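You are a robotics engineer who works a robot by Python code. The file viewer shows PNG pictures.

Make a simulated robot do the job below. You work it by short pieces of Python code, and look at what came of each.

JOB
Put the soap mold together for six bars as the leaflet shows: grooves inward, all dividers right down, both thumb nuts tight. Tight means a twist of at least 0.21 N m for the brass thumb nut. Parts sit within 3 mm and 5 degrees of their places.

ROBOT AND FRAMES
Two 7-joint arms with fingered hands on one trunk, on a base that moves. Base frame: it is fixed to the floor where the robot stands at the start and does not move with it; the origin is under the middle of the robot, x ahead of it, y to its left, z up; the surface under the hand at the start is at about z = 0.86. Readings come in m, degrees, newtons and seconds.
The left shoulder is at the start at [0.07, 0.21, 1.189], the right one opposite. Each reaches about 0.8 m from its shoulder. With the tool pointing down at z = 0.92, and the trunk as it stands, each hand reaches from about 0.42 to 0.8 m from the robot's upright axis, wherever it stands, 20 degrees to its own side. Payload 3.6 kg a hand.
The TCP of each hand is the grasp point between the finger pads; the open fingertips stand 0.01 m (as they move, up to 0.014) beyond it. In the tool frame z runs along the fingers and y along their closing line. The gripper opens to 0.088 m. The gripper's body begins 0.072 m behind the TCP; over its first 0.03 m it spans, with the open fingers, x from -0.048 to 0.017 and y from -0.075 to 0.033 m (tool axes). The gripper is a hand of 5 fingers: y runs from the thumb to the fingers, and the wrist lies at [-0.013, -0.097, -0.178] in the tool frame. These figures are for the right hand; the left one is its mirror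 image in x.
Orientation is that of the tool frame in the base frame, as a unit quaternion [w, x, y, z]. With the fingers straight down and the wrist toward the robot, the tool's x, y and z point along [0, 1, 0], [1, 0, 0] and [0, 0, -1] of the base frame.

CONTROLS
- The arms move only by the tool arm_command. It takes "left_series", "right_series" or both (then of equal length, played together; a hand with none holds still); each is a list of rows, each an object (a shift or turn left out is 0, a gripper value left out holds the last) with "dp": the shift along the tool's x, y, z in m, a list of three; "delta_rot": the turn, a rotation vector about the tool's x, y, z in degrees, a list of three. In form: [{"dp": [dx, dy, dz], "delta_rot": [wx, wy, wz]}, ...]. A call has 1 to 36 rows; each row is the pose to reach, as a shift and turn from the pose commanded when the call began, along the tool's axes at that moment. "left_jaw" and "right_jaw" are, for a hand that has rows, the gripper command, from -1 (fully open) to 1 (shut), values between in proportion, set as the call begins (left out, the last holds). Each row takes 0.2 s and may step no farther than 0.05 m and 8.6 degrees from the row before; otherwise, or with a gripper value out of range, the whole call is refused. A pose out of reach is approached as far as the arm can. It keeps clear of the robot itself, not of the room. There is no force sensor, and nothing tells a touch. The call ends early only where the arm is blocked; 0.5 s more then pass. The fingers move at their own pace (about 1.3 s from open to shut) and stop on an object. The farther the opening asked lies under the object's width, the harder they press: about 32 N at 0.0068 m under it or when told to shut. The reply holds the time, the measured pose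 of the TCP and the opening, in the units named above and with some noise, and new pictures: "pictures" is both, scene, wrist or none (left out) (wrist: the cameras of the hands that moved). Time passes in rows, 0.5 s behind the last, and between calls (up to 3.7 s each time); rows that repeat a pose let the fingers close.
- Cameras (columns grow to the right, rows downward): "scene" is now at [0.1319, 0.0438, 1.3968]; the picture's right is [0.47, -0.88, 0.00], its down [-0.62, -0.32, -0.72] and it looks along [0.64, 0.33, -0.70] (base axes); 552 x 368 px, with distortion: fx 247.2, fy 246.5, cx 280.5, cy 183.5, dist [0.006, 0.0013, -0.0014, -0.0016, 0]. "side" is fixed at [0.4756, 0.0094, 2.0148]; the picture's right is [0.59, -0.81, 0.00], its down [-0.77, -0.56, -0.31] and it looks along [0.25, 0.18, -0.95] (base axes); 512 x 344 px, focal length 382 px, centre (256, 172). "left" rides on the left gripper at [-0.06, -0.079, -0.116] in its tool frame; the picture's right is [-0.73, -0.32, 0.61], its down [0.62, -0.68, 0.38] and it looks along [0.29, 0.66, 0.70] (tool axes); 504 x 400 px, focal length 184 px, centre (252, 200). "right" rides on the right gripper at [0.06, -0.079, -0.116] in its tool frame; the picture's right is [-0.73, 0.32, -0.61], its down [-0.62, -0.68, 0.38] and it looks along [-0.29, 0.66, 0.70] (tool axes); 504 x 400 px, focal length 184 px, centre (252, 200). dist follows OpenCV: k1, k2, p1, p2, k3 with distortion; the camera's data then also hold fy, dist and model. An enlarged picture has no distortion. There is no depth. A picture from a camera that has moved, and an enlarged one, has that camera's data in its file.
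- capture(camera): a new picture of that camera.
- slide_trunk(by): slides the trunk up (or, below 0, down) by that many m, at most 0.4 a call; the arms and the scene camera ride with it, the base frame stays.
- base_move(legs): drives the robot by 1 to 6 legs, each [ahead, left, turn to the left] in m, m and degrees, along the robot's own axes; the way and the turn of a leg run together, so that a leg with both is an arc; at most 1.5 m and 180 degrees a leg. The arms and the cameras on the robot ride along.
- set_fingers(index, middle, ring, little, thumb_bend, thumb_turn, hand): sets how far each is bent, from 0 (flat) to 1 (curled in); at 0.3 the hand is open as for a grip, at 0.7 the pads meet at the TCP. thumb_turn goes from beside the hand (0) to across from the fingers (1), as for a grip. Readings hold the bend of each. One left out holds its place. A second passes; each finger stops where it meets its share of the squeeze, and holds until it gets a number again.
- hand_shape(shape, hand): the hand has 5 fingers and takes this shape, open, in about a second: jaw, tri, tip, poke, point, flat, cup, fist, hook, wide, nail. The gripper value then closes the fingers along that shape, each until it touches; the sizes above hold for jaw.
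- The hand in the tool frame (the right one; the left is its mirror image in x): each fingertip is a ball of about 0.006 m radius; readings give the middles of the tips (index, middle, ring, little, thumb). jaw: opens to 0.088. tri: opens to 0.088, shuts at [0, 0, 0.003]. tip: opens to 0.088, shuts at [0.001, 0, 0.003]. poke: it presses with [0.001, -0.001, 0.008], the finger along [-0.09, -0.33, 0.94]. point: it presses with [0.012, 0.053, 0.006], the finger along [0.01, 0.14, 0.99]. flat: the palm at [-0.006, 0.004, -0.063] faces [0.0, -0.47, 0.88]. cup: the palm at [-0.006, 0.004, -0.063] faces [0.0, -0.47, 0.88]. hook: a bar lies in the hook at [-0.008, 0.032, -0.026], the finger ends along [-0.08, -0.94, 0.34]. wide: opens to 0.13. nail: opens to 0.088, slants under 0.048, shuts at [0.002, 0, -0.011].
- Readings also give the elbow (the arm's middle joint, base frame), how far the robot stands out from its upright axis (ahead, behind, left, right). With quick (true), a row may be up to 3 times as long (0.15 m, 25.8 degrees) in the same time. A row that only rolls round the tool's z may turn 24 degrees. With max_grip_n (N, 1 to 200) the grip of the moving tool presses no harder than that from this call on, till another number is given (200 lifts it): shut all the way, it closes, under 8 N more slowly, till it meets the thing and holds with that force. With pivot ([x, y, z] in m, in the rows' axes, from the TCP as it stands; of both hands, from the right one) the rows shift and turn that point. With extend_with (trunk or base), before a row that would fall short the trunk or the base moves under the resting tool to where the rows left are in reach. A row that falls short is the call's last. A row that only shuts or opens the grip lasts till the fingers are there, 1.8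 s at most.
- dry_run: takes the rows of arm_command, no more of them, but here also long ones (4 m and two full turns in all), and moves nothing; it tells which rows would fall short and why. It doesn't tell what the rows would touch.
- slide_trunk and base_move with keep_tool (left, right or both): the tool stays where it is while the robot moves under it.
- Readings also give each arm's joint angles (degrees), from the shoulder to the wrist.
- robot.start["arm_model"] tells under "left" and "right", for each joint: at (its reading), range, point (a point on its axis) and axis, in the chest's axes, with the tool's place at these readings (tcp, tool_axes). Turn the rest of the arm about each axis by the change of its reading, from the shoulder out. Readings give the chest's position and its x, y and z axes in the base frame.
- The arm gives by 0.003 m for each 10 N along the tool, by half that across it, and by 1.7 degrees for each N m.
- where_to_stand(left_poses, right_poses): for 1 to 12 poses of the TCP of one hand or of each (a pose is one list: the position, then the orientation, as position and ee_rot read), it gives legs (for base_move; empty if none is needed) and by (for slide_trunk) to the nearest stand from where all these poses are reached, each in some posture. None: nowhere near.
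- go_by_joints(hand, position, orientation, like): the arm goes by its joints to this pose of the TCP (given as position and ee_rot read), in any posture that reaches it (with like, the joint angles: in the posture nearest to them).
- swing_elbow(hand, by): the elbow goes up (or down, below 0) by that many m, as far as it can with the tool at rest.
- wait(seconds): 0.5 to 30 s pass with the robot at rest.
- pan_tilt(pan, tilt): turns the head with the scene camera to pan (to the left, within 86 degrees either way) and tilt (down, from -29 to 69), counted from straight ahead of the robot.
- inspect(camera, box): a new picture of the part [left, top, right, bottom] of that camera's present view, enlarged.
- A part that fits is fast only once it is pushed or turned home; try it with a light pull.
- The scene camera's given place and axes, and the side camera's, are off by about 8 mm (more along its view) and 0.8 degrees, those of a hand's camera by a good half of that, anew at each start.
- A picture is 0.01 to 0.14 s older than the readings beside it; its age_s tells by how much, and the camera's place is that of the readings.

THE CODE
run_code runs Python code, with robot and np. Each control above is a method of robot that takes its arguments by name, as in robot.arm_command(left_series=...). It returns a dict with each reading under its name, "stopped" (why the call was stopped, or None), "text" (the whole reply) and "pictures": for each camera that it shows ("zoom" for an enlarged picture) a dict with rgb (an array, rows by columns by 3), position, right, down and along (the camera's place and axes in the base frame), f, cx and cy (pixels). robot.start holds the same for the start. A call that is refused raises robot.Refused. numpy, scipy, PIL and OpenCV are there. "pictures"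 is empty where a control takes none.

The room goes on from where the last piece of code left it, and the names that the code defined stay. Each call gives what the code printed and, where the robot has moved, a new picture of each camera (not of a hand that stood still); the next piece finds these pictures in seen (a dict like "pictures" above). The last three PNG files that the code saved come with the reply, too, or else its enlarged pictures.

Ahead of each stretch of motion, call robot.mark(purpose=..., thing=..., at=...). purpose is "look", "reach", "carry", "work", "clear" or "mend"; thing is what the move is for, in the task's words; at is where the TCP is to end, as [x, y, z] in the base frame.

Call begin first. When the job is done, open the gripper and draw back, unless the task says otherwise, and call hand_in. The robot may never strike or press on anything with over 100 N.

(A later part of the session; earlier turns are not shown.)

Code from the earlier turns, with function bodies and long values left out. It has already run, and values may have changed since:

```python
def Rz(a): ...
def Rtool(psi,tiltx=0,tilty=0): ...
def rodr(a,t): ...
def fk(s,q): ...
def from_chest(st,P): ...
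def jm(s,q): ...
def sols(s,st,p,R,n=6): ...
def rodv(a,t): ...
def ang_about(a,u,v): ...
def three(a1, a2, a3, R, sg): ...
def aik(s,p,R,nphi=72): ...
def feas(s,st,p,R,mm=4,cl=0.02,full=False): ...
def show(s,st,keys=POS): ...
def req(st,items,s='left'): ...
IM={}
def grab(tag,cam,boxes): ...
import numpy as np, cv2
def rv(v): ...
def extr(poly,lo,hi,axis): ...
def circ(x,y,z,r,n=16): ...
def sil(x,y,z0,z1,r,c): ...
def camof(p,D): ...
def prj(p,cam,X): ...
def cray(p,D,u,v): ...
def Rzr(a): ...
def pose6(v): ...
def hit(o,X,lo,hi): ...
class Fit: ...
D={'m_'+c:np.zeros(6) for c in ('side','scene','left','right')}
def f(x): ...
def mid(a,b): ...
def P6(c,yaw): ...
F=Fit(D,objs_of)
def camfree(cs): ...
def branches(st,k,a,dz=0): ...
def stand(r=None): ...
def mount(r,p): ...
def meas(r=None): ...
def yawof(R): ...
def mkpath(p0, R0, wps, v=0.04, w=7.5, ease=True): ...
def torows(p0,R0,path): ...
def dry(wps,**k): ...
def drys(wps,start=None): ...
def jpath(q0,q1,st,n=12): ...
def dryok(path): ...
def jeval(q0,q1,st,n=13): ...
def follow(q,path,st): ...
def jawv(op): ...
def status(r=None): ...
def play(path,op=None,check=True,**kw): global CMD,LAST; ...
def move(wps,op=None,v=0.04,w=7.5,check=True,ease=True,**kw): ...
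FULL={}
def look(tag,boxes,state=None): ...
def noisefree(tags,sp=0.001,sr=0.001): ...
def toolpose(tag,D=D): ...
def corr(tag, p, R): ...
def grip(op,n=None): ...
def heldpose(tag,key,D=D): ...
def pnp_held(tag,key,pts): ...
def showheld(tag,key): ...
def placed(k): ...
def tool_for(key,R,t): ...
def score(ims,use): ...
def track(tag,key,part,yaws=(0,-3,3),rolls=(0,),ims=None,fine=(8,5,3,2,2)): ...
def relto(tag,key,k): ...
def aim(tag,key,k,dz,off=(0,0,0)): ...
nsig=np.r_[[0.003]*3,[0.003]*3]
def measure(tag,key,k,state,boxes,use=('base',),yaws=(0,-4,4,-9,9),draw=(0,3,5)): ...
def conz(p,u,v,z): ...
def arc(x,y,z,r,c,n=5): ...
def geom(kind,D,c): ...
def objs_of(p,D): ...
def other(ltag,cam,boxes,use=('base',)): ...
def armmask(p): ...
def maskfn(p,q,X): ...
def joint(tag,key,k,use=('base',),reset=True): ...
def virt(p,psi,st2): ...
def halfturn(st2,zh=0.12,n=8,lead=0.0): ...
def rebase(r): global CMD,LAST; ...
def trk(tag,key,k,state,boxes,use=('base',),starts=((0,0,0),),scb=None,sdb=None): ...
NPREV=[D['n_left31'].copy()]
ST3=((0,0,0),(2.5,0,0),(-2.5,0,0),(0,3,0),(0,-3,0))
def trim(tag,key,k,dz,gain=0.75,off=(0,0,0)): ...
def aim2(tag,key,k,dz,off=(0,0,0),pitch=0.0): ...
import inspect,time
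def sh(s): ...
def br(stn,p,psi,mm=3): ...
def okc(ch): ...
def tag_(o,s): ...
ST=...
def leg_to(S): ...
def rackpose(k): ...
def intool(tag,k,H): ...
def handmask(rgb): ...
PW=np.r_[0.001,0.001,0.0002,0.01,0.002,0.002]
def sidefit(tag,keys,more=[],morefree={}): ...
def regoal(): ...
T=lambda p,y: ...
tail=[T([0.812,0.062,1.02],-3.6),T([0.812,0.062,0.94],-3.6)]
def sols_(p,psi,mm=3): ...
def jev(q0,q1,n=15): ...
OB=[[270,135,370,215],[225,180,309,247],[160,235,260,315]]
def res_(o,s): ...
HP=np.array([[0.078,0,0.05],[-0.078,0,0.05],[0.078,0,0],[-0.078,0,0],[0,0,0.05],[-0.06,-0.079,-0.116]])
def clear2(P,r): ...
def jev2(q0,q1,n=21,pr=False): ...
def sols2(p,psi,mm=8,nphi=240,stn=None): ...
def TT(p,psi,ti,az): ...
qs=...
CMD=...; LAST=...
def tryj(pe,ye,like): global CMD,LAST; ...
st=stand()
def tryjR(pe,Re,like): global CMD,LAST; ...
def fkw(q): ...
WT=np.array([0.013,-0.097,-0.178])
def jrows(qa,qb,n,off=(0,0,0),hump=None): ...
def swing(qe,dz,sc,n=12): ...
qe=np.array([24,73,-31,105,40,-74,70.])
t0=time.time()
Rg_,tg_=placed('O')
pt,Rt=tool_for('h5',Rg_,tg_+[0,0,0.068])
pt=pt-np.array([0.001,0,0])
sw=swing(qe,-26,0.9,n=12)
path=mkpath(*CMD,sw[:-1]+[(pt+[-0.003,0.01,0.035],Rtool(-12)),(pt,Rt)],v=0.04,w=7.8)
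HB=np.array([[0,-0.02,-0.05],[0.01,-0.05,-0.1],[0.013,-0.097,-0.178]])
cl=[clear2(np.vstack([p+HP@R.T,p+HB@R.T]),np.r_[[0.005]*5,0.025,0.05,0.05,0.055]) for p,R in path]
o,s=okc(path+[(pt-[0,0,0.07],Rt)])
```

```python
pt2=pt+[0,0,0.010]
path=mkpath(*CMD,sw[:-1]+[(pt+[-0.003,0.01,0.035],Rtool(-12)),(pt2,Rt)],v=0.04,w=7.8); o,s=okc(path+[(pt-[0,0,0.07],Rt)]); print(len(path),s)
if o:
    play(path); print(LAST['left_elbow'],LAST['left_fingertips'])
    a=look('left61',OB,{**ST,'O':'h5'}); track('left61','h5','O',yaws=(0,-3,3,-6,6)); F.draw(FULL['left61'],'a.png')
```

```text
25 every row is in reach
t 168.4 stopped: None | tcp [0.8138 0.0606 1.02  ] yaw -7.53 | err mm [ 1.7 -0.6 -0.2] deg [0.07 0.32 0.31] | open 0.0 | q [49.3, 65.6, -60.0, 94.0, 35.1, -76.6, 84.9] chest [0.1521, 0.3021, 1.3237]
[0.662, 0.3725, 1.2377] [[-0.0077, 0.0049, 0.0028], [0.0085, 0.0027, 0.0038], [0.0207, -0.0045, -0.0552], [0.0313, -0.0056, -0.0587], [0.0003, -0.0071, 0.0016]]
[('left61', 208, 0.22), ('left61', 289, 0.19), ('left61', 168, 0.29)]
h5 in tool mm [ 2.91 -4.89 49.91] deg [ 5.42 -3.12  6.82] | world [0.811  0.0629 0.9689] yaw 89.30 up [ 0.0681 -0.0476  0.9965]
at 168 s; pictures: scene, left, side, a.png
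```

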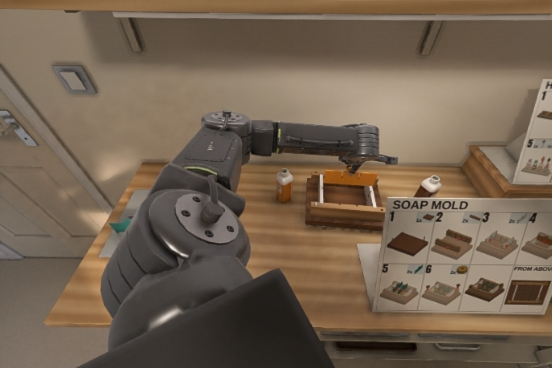

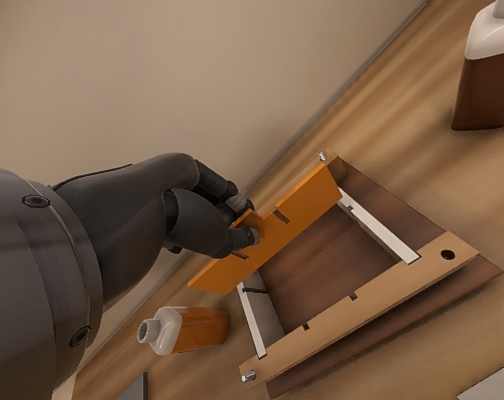

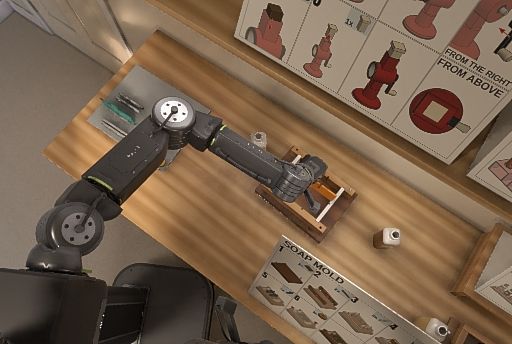

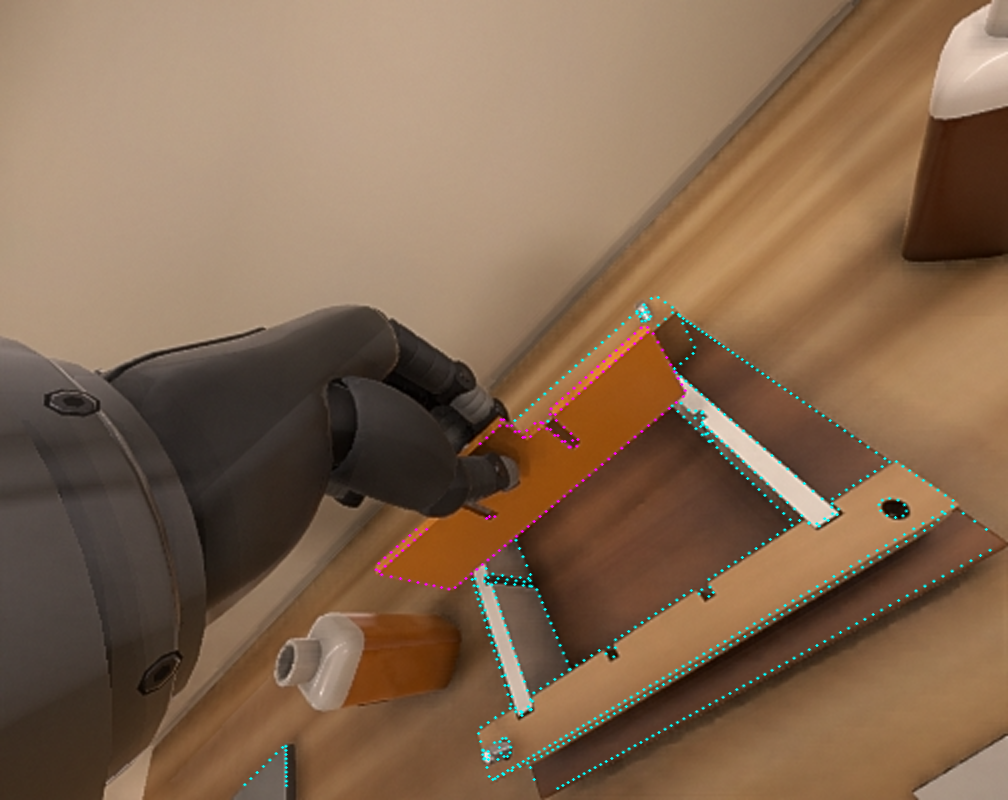

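```python
OM=[[285,145,369,212],[225,180,309,247],[180,240,270,312],[320,175,430,275],[220,270,330,400],[380,215,504,310]]
SDO=[[285,170,360,220],[265,190,350,247]]; SCO=[[300,160,392,221]]
MU=('base','R1','R2','W1','W2'); NPREV[0]=np.zeros(6)
a,e,b,z=trk('left62','h5','O',ST,OM,use=MU,starts=ST3,scb=SCO,sdb=SDO)
PE=np.r_[0.001,0.001,0.0002,0.01,0.01,0.003]
def refitW(tag,a,extra=[]):
    F.run(a+extra,{'n_'+tag:(D['n_'+tag].copy(),nsig),'in_W1':(None,PE),'in_W2':(None,PE),'in_R1':(None,PW),'in_R2':(None,PW)},use=list(MU),rads=(4,3,2,2))
    for k in ['R1','R2','W1','W2']: print(k,np.round(D['in_'+k][:3]*1000,2),np.round(np.degrees(D['in_'+k][3:]),2),'sd',np.round(F.sd['in_'+k][:3]*1000,2))
D['in_W1'][2]=0.0004; D['in_W2'][2]=0.0004
refitW('left62',a,IM['side57'])
def goalO():
    g=[]
    for k in ('W2','W1'):
        R,t=pose6(D['in_'+k]); g.append(t+R@[0,D['eT'][0]/2-D['egd'][0],D['eH'][0]])
    d=g[1]-g[0]; D['in_O']=np.r_[(g[0][:2]+g[1][:2])/2,0.0004,np.arctan2(d[1],d[0]),0,0]; print('groove bottoms',np.round(np.array(g)*1000,2),'span',np.linalg.norm(d),D['in_O'])
goalO(); e=relto('left62','h5','O')
F.draw(a[0],'a.png'); F.draw(a[2],'b.png'); F.draw(a[3],'c.png')
```

```text
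h5 in tool mm [ 2.9  -4.89 49.91] deg [ 5.43 -3.12  6.82] | world [0.811  0.0629 0.9689] yaw 89.30 up [ 0.0682 -0.0476  0.9965]
[('scene_left62', 805, 0.25)]
[('left62', 478, 0.38), ('left62', 342, 0.21), ('left62', 400, 0.33), ('left62', 459, 0.31), ('left62', 652, 0.35), ('left62', 399, 0.37), ('scene_left62', 1082, 0.26), ('side_left62', 702, 0.22), ('side_left62', 597, 0.15)]
view [ 0.3654 -0.5941  0.6123] [-0.0028 -0.1538  0.0785] sd [0.1305 0.0955 0.058 ]
part vs place mm [ 1.17  0.41 76.34] deg [ 3.97 -2.74  3.02] | ends [array([ 1.36, -3.46, 72.58]), array([ 0.98,  4.29, 80.11])]
[('left62', 294, 0.29), ('left62', 52, 0.47), ('left62', 205, 0.32), ('left62', 410, 0.2), ('left62', 608, 0.28), ('left62', 400, 0.3), ('side57', 605, 0.15), ('side57', 704, 0.17), ('side57', 605, 0.21), ('side57', 722, 0.13)]
R1 [  0.03 -70.58   0.39] [-0.05 -0.02 -0.09] sd [0.07 0.09 0.15]
R2 [ 0.26 69.67  0.15] [180.16  -0.05   0.11] sd [0.07 0.05 0.13]
W1 [80.04 -0.48  0.53] [89.74 -0.15  0.03] sd [0.09 0.12 0.14]
W2 [-79.24  -0.43   0.21] [-90.04   0.23  -0.23] sd [0.06 0.17 0.17]
groove bottoms [[-78.53  -0.23  49.74]
 [ 79.    -0.45  50.06]] span 0.15752143632882196 [ 0.0002 -0.0003  0.0004 -0.0014  0.      0.    ]
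part vs place mm [ 0.66  0.19 76.11] deg [ 3.87 -2.87  3.13] | ends [array([ 0.87, -3.83, 72.17]), array([ 0.45,  4.22, 80.06])]
at 168 s; pictures: a.png, b.png, c.png
```

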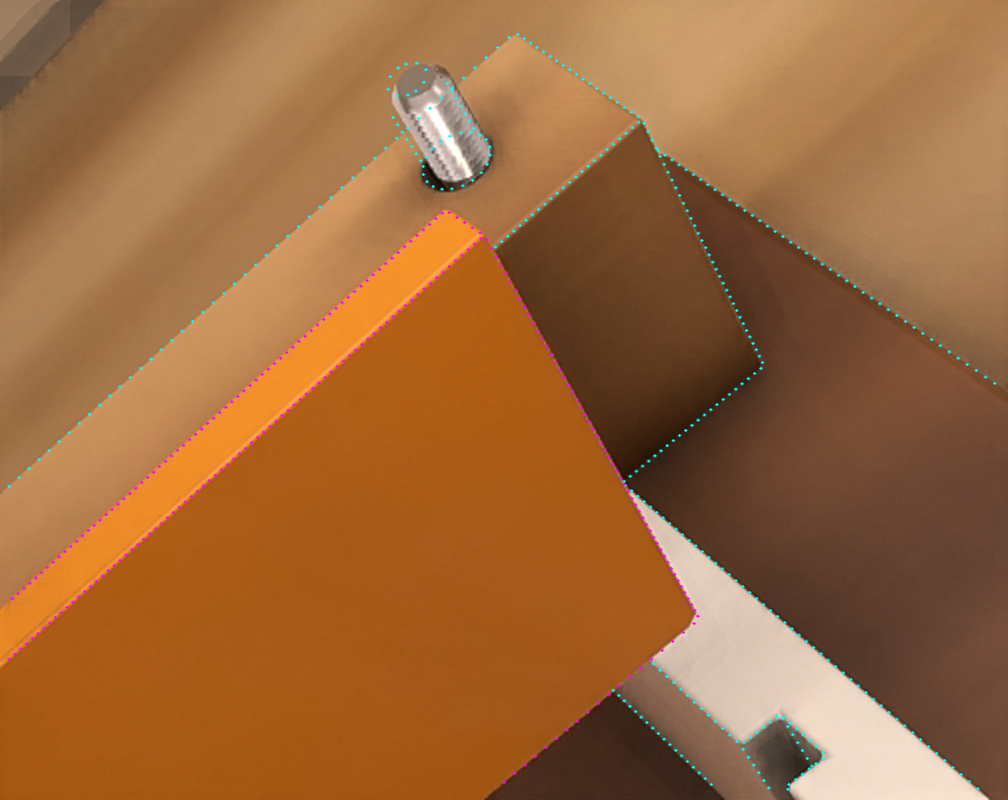

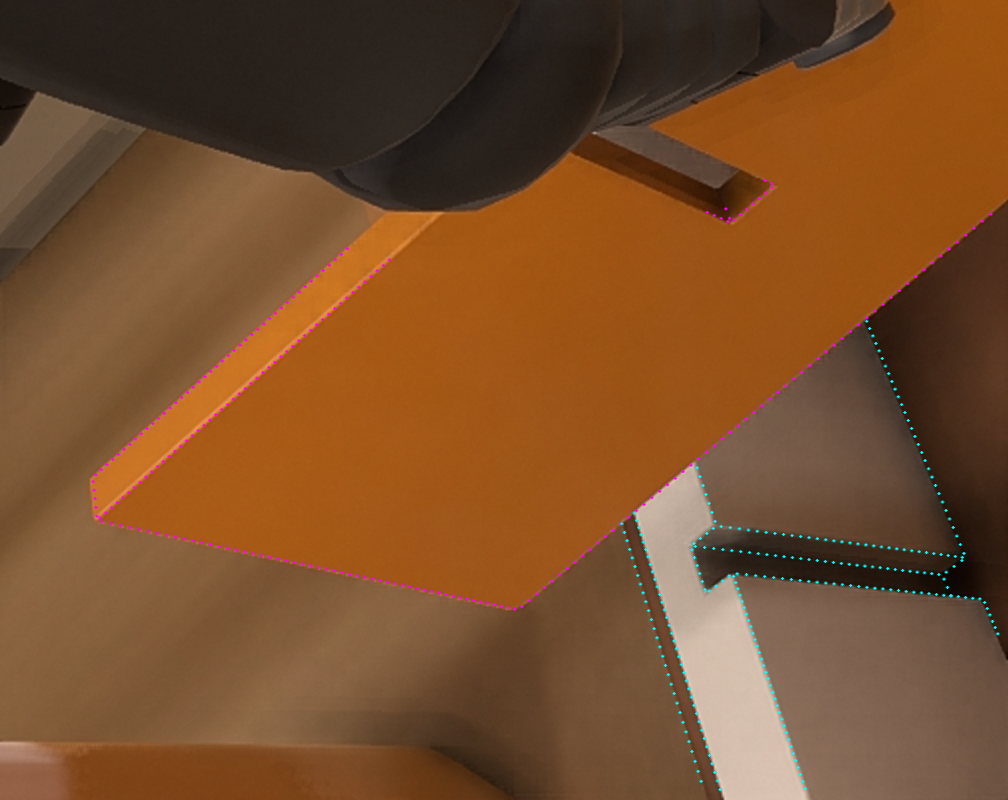

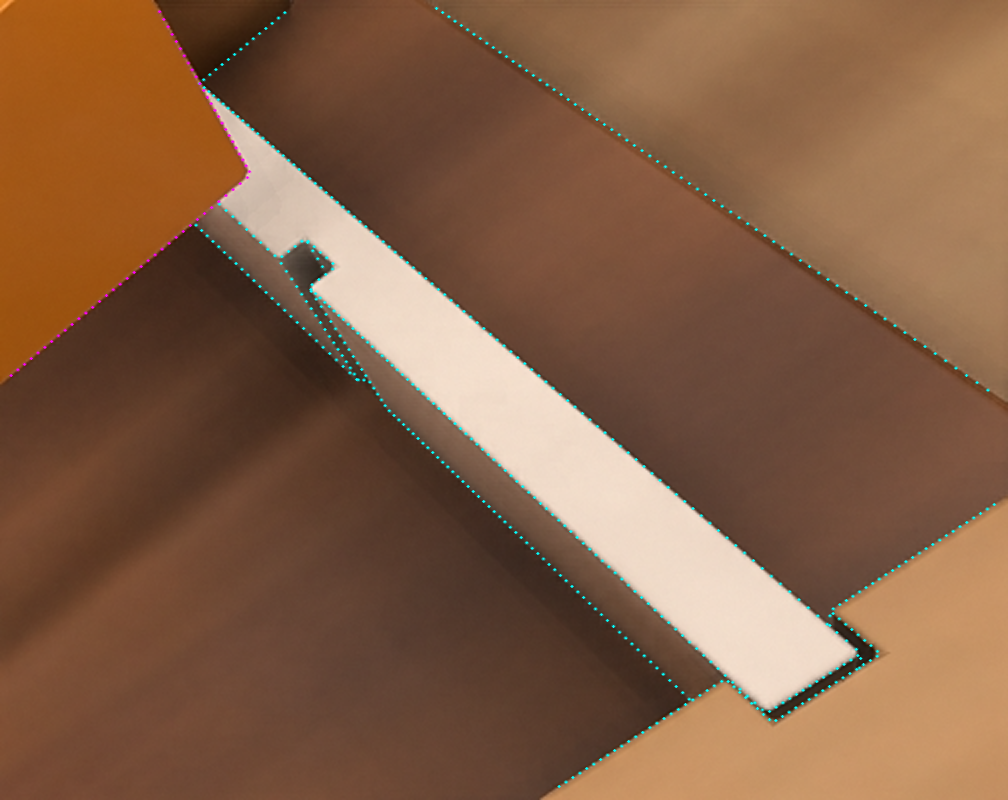

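```python
pc,Rc=aim2('left62','h5','O',0.0535); print(pc-CMD[0],yawof(Rc))
if move([(pc,Rc)],v=0.008,w=2):
    print(LAST['left_fingertips'])
    OM=[[285,145,369,212],[225,180,309,247],[180,240,270,312],[320,160,440,270],[210,270,320,400],[380,190,504,300]]
    a,e,b,z=trk('left63','h5','O',ST,OM,use=MU,starts=ST3,scb=SCO,sdb=SDO)
    F.draw(a[0],'a.png'); F.draw(a[2],'b.png')
```

```text
[-0.0032  0.002  -0.0224] -10.812082357638403
t 169.7 stopped: None | tcp [0.8105 0.0624 0.9964] yaw -10.42 | err mm [ 1.5 -0.8 -1.4] deg [0.15 0.53 0.4 ] | open 0.0 | q [46.8, 67.7, -64.0, 96.9, 29.0, -69.4, 91.1] chest [0.1527, 0.3018, 1.3239]
[[-0.0077, 0.0049, 0.0028], [0.0085, 0.0027, 0.0038], [0.0207, -0.0045, -0.0552], [0.0313, -0.0056, -0.0587], [0.0003, -0.0071, 0.0016]]
h5 in tool mm [ 2.85 -5.03 49.82] deg [ 5.58 -3.08  6.8 ] | world [0.8096 0.0621 0.9456] yaw 86.08 up [0.0054 0.007  1.    ]
[('scene_left63', 845, 0.27)]
[('left63', 580, 0.39), ('left63', 401, 0.31), ('left63', 402, 0.29), ('left63', 525, 0.27), ('left63', 626, 0.31), ('left63', 408, 0.35), ('scene_left63', 1121, 0.28), ('side_left63', 679, 0.21), ('side_left63', 555, 0.18)]
view [ 0.1671 -1.0316  0.1733] [-0.1568 -0.219   0.0949] sd [0.108  0.0777 0.0448]
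part vs place mm [ 0.05  1.89 53.63] deg [ 0.34  0.14 -0.08] | ends [array([ 0.05,  2.  , 53.82]), array([ 0.05,  1.78, 53.44])]
at 170 s; pictures: scene, left, side, a.png, b.png
```

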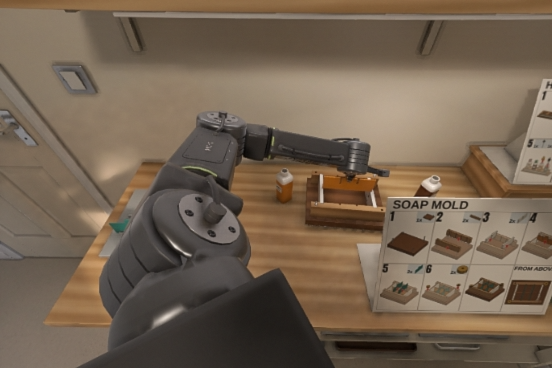

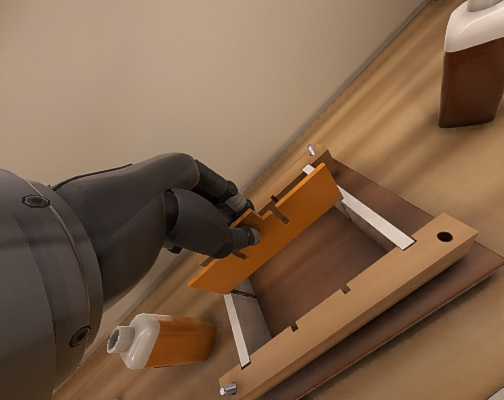

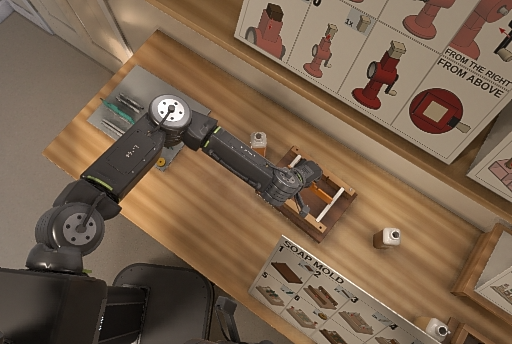

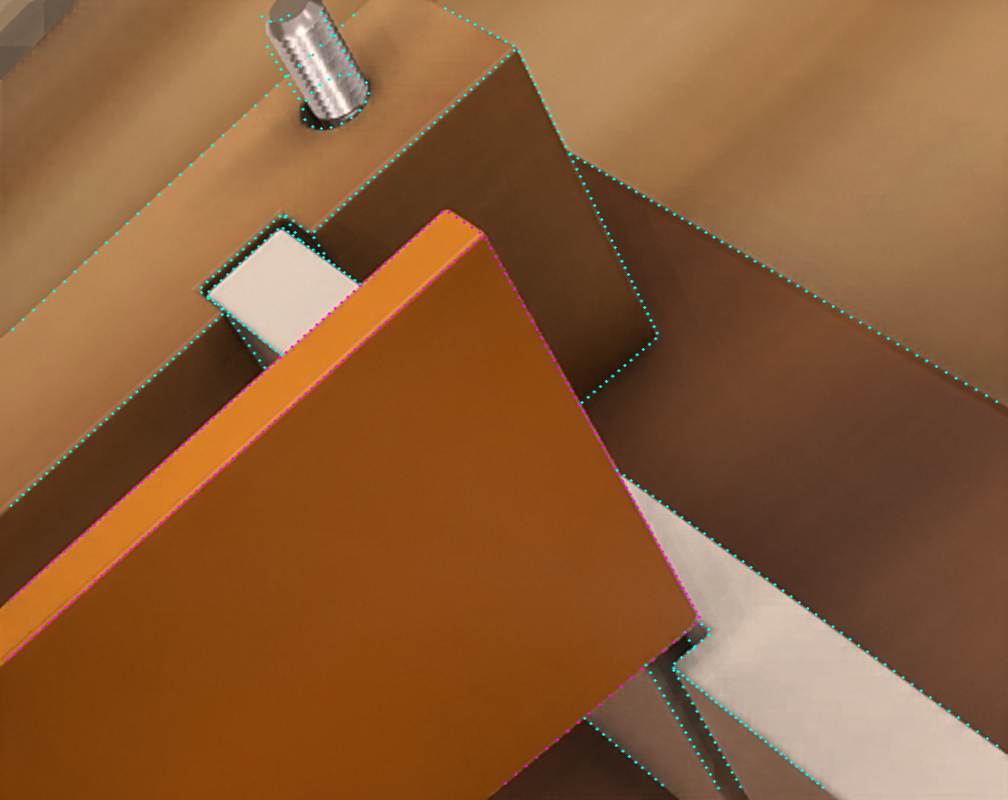

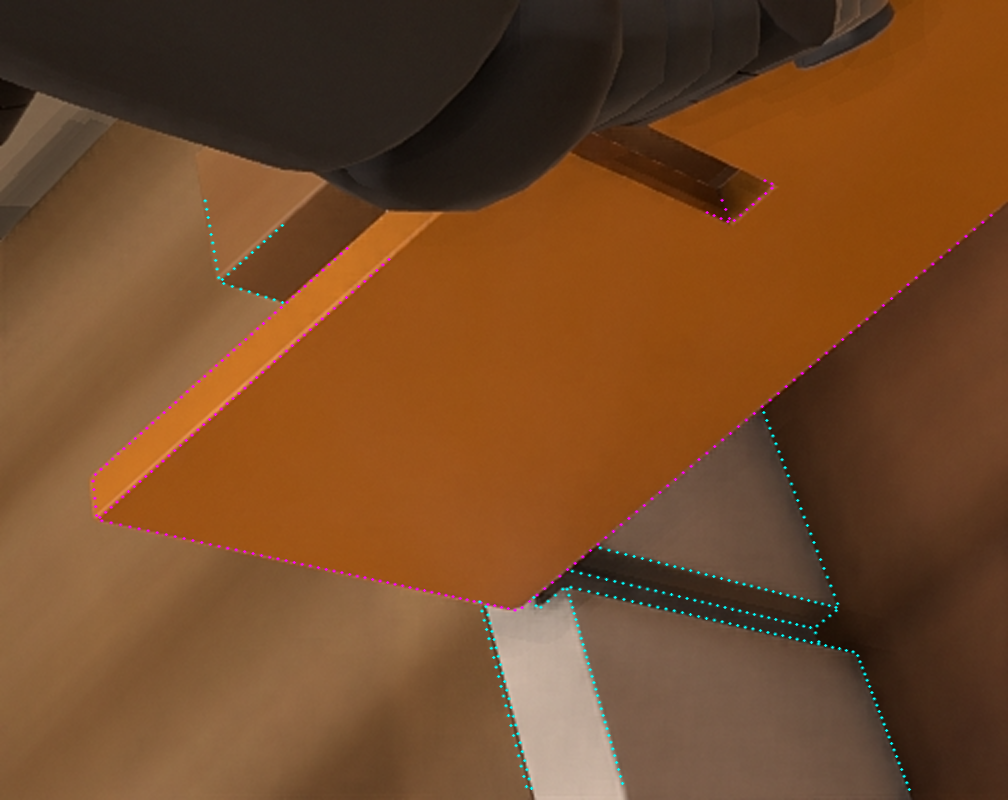

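```python
pc,Rc=aim2('left63','h5','O',0.051,off=(0,0.0002,0)); print(pc-CMD[0],yawof(Rc))
if move([(pc,Rc)],v=0.003,w=2):
    a,e,b,z=trk('left64','h5','O',ST,OM,use=MU,starts=ST3,scb=SCO,sdb=SDO)
    F.draw(a[0],'a.png'); F.draw(a[2],'b.png')
```

```text
[ 0.0014 -0.0003 -0.0026] -10.74763726292662
t 170.3 stopped: None | tcp [0.8114 0.0634 0.9933] yaw -10.42 | err mm [ 1.1  0.4 -1.9] deg [0.22 0.29 0.34] | open 0.0 | q [46.5, 67.4, -64.2, 96.2, 28.2, -69.0, 91.2] chest [0.1528, 0.3017, 1.3239]
h5 in tool mm [ 2.85 -5.05 49.84] deg [ 5.63 -3.08  6.8 ] | world [0.812  0.0615 0.9422] yaw 86.19 up [0.0013 0.0066 1.    ]
[('scene_left64', 830, 0.26)]
[('left64', 589, 0.39), ('left64', 399, 0.3), ('left64', 388, 0.3), ('left64', 520, 0.26), ('left64', 563, 0.24), ('left64', 402, 0.36), ('scene_left64', 1104, 0.27), ('side_left64', 678, 0.2), ('side_left64', 553, 0.16)]
view [ 0.1251 -0.0759  0.5176] [-0.0266 -0.2743  0.1765] sd [0.1088 0.0756 0.0437]
part vs place mm [ 0.32 -0.66 49.82] deg [-0.03  0.07 -0.09] | ends [array([ 0.32, -0.54, 49.91]), array([ 0.32, -0.77, 49.73])]
at 170 s; pictures: scene, left, side, a.png, b.png
```

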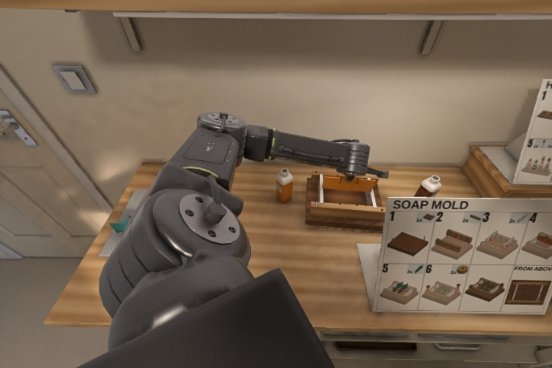

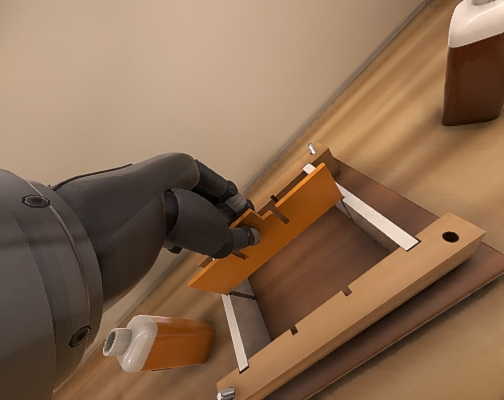

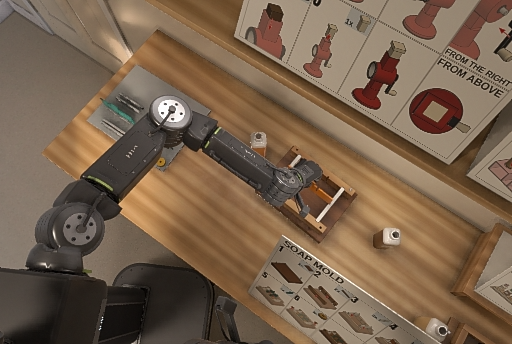

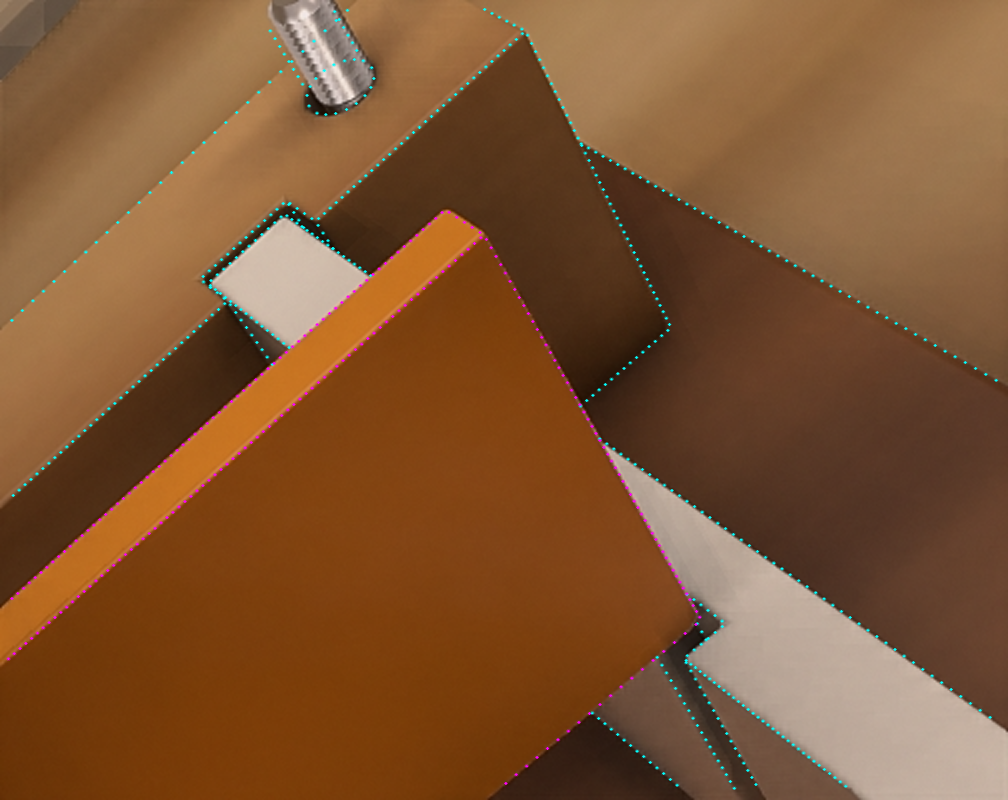

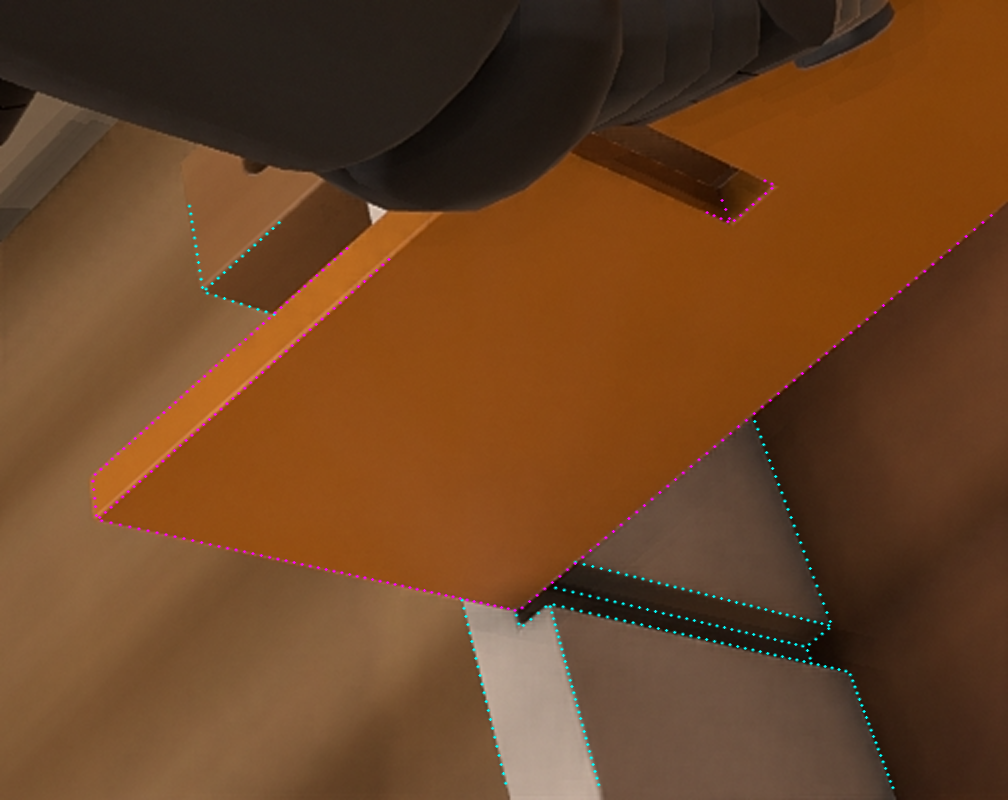

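```python
pc,Rc=aim2('left64','h5','O',0.0498); Rc=CMD[1]; print(pc-CMD[0],yawof(Rc))
if play([(pc-[0,0,0.0003],Rc),(pc-[0,0,0.002],Rc),(pc-[0,0,0.004],Rc)]):
    a,e,b,z=trk('left65','h5','O',ST,OM,use=MU,starts=ST3,scb=SCO,sdb=SDO)
    F.draw(a[0],'a.png'); F.draw(a[2],'b.png')
```

```text
[-0.0007 -0.0003 -0.    ] -10.747637262926629
t 171.3 stopped: None | tcp [0.8101 0.0625 0.9888] yaw -10.41 | err mm [ 0.4 -0.1 -2.3] deg [0.06 0.31 0.33] | open 0.0 | q [46.2, 67.0, -64.3, 96.0, 27.7, -68.9, 91.7] chest [0.1527, 0.3018, 1.3239]
h5 in tool mm [ 1.62 -4.57 49.81] deg [ 5.15 -1.53  6.9 ] | world [0.8105 0.0599 0.9395] yaw 86.21 up [-0.0049  0.0325  0.9995]
[('scene_left65', 801, 0.31)]
[('left65', 572, 0.45), ('left65', 381, 0.35), ('left65', 374, 0.46), ('left65', 499, 0.41), ('left65', 543, 0.38), ('left65', 345, 0.54), ('scene_left65', 1062, 0.36), ('side_left65', 664, 0.24), ('side_left65', 553, 0.19)]
view [-1.5343  1.3129  1.3429] [ 0.2368  0.1702 -0.2057] sd [0.1186 0.0821 0.0467]
part vs place mm [-1.11  0.33 46.43] deg [-0.48  2.16 -0.2 ] | ends [array([-1.06,  0.62, 49.3 ]), array([-1.17,  0.05, 43.56])]
at 171 s; pictures: scene, left, side, a.png, b.png
```

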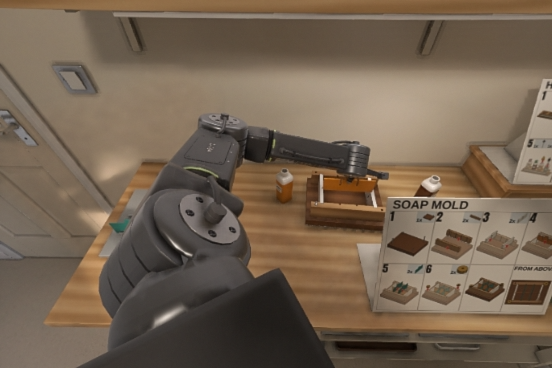

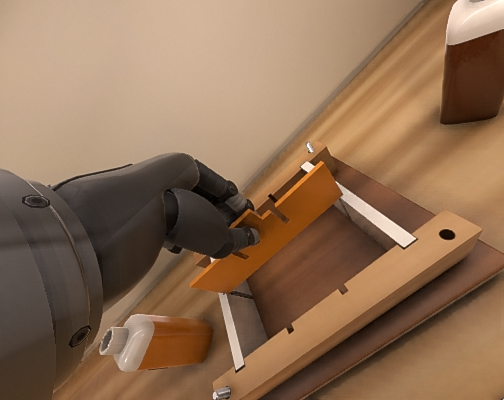

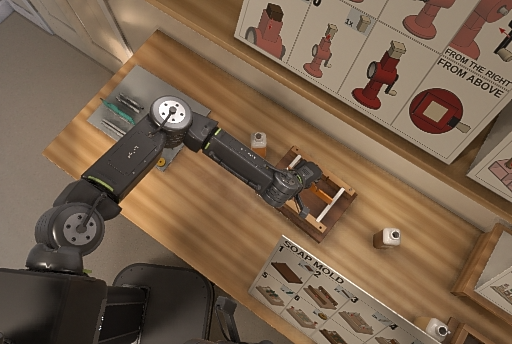

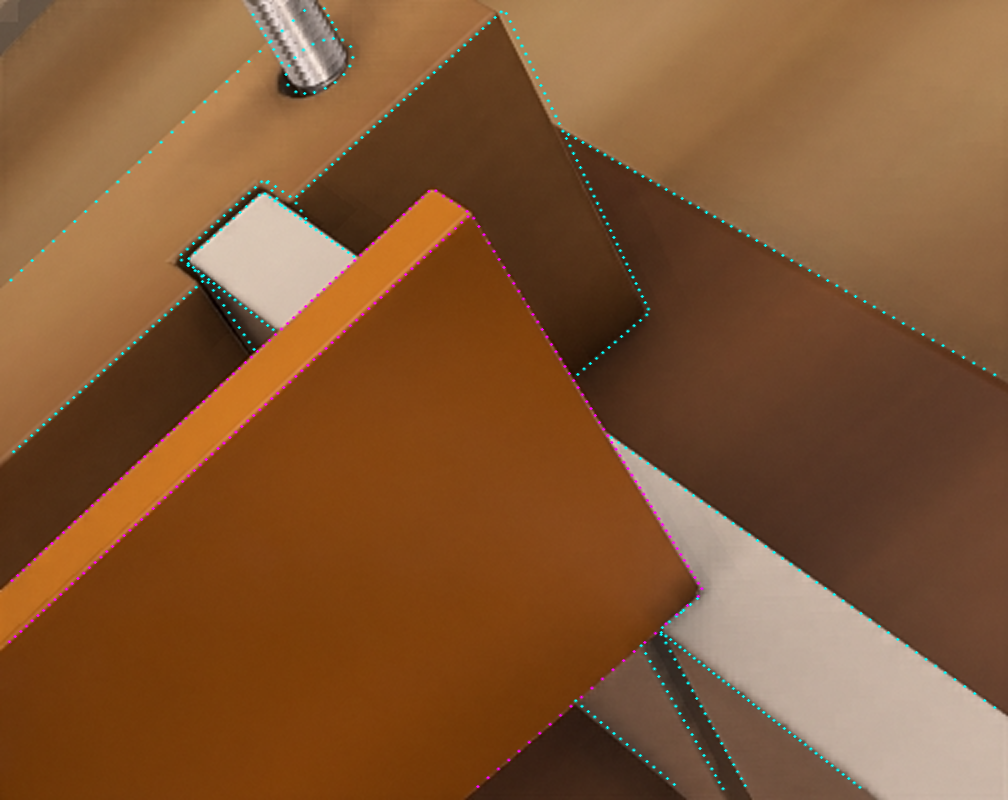

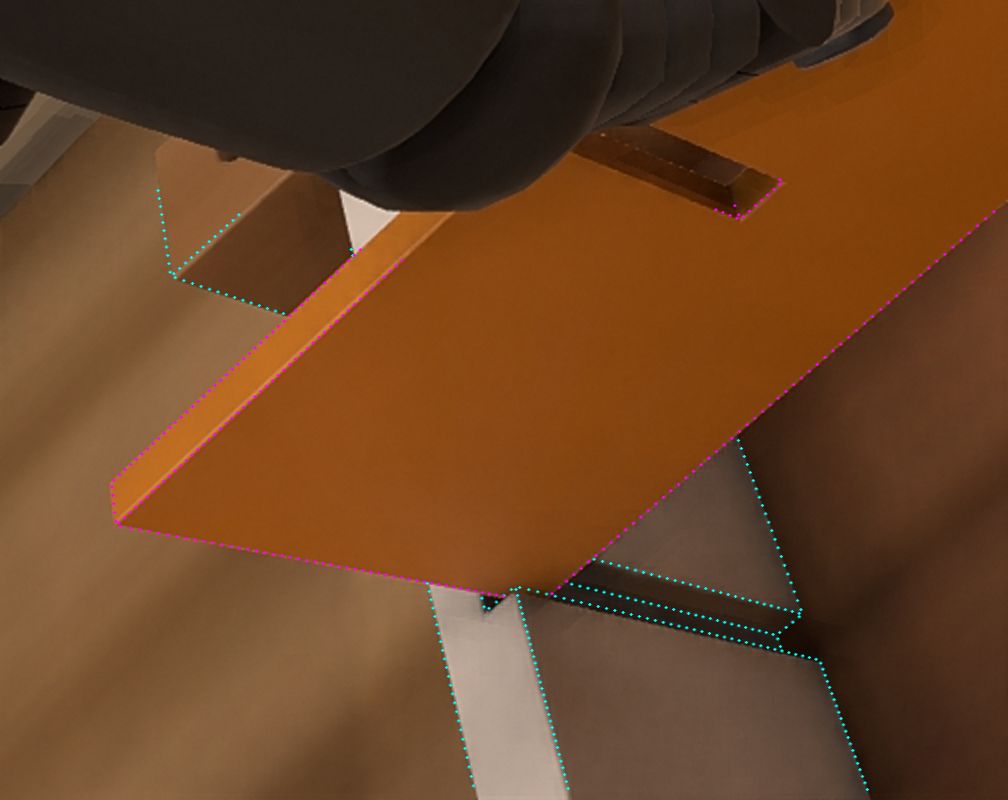

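```python
Rg_,tg_=placed('O'); d=Rg_@np.array([0.0016,-0.0004,0])
if play([(CMD[0]+d*0.5,CMD[1]),(CMD[0]+d,CMD[1])]):
    NPREV[0]=np.zeros(6)
    a,e,b,z=trk('left66','h5','O',ST,OM,use=MU,starts=ST3,scb=SCO,sdb=SDO)
    F.draw(a[0],'a.png'); F.draw(a[2],'b.png')
```

```text
t 171.9 stopped: None | tcp [0.8096 0.0625 0.9908] yaw -10.57 | err mm [-0.6 -1.7 -0.3] deg [-0.1   0.32  0.17] | open 0.0 | q [46.1, 67.3, -64.2, 96.2, 27.8, -68.8, 91.7] chest [0.1528, 0.3017, 1.3239]
h5 in tool mm [ 2.74 -4.81 49.85] deg [ 5.36 -2.95  6.91] | world [0.8113 0.0633 0.9389] yaw 86.24 up [-0.0056  0.0079  1.    ]
[('scene_left66', 800, 0.26)]
[('left66', 584, 0.41), ('left66', 396, 0.32), ('left66', 373, 0.33), ('left66', 511, 0.28), ('left66', 566, 0.24), ('left66', 405, 0.37), ('scene_left66', 1067, 0.26), ('side_left66', 672, 0.19), ('side_left66', 551, 0.16)]
view [ 0.7141 -1.275   0.0512] [-0.0596 -0.1315  0.0673] sd [0.1065 0.0748 0.0437]
part vs place mm [ 0.39  0.31 46.81] deg [-0.31  0.27 -0.02] | ends [array([ 0.4 ,  0.33, 47.17]), array([ 0.39,  0.29, 46.45])]
at 172 s; pictures: scene, side, a.png, b.png
```

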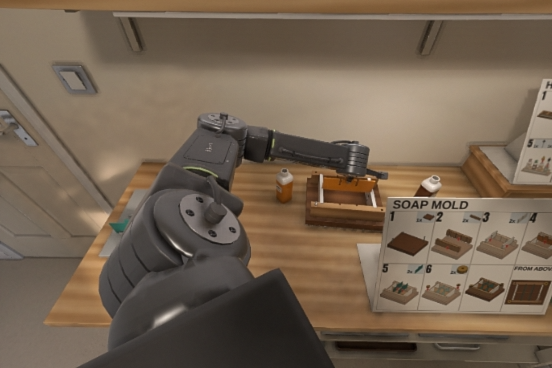

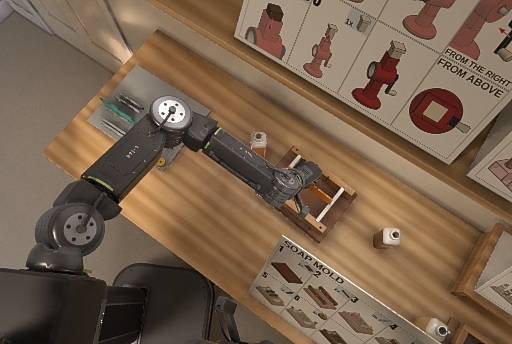

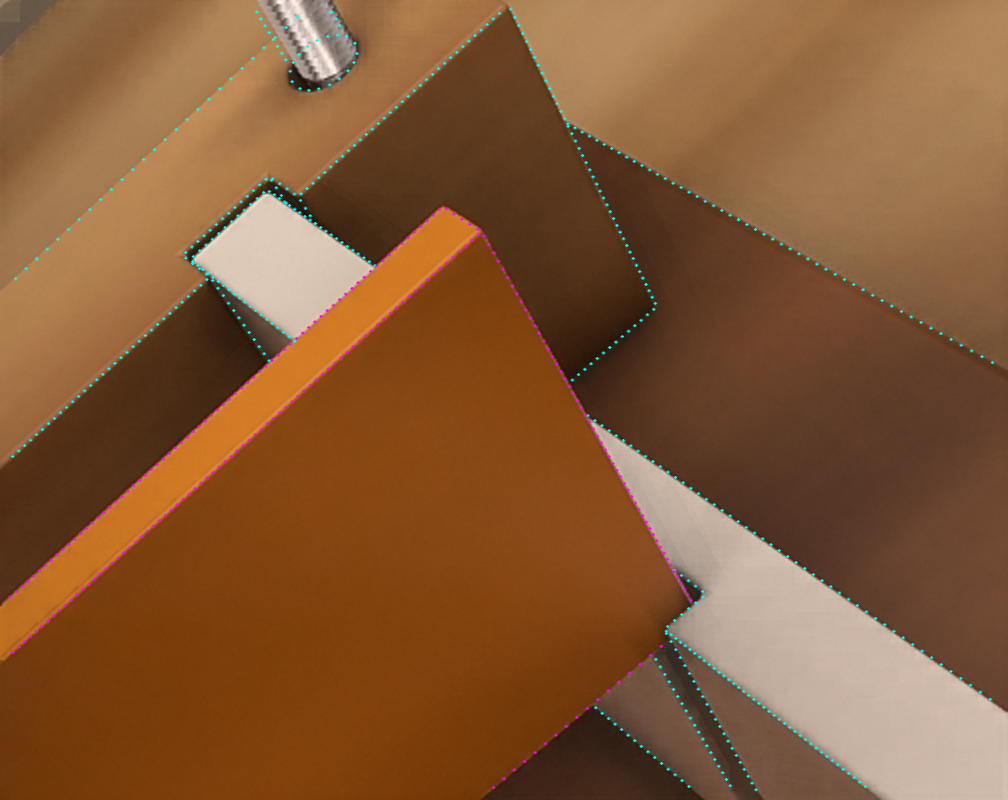

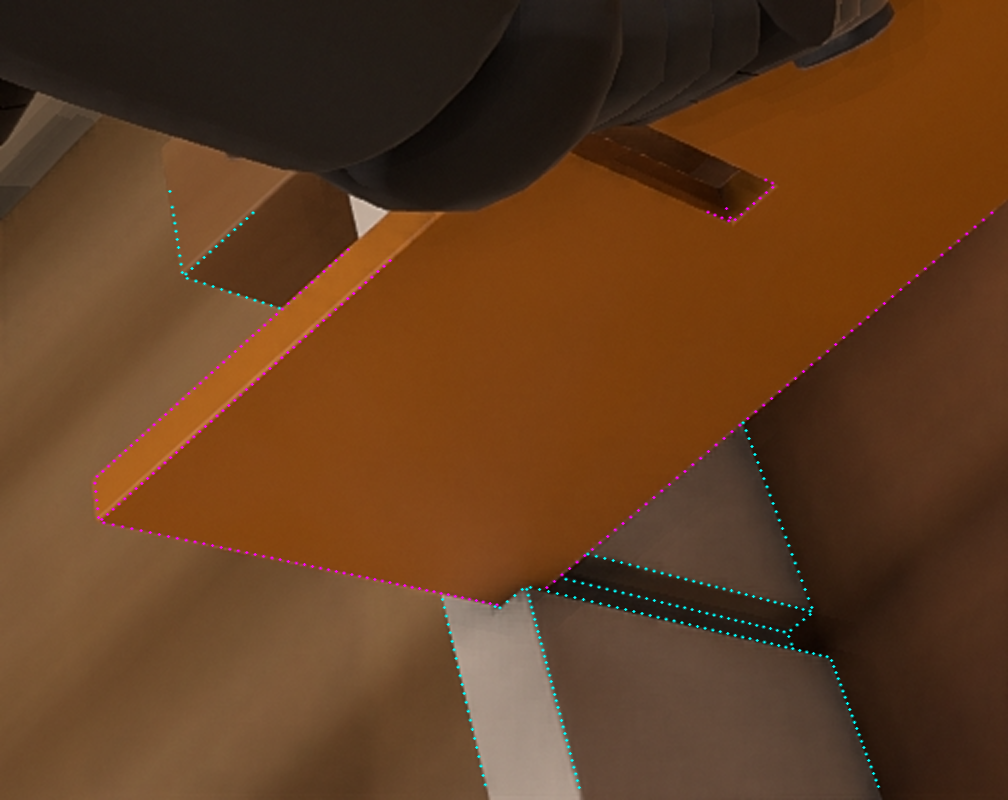

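```python
pc,Rc=aim2('left66','h5','O',-0.001); print(pc-CMD[0],yawof(Rc))
if move([(pc,Rc)],v=0.008):
    OM2=[[285,145,369,212],[225,180,309,247],[165,240,255,312],[240,70,360,170],[150,290,330,400],[350,140,504,300]]
    a,e,b,z=trk('left67','h5','O',ST,OM2,use=MU,starts=ST3,scb=SCO,sdb=SDO)
    F.draw(a[0],'a.png'); F.draw(a[2],'b.png')
```

```text
[ 0.0005 -0.0007 -0.0478] -10.756866406249484
t 173.6 stopped: None | tcp [0.8099 0.0635 0.9432] yaw -10.41 | err mm [-0.8 -0.  -0.1] deg [-0.31  0.1   0.31] | open 0.0002 | q [42.1, 63.7, -65.3, 90.7, 23.3, -64.2, 94.7] chest [0.1528, 0.3016, 1.3239]
h5 in tool mm [ 2.53 -4.87 49.61] deg [ 5.1  -3.33  6.97] | world [0.8098 0.0619 0.8921] yaw 86.31 up [-0.0084  0.004   1.    ]
[('scene_left67', 683, 0.3)]
[('left67', 458, 0.31), ('left67', 430, 0.26), ('left67', 293, 0.35), ('left67', 429, 0.34), ('left67', 509, 0.3), ('left67', 564, 0.31), ('scene_left67', 858, 0.29), ('side_left67', 671, 0.24), ('side_left67', 540, 0.19)]
view [-0.6424 -0.1061  0.8729] [ 0.0075 -0.2197  0.0638] sd [0.092  0.0565 0.029 ]
part vs place mm [ 0.73  0.89 -0.22] deg [-0.56  0.11 -0.03] | ends [array([ 0.73,  0.94, -0.07]), array([ 0.73,  0.84, -0.36])]
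at 174 s; pictures: scene, left, side, a.png, b.png
```

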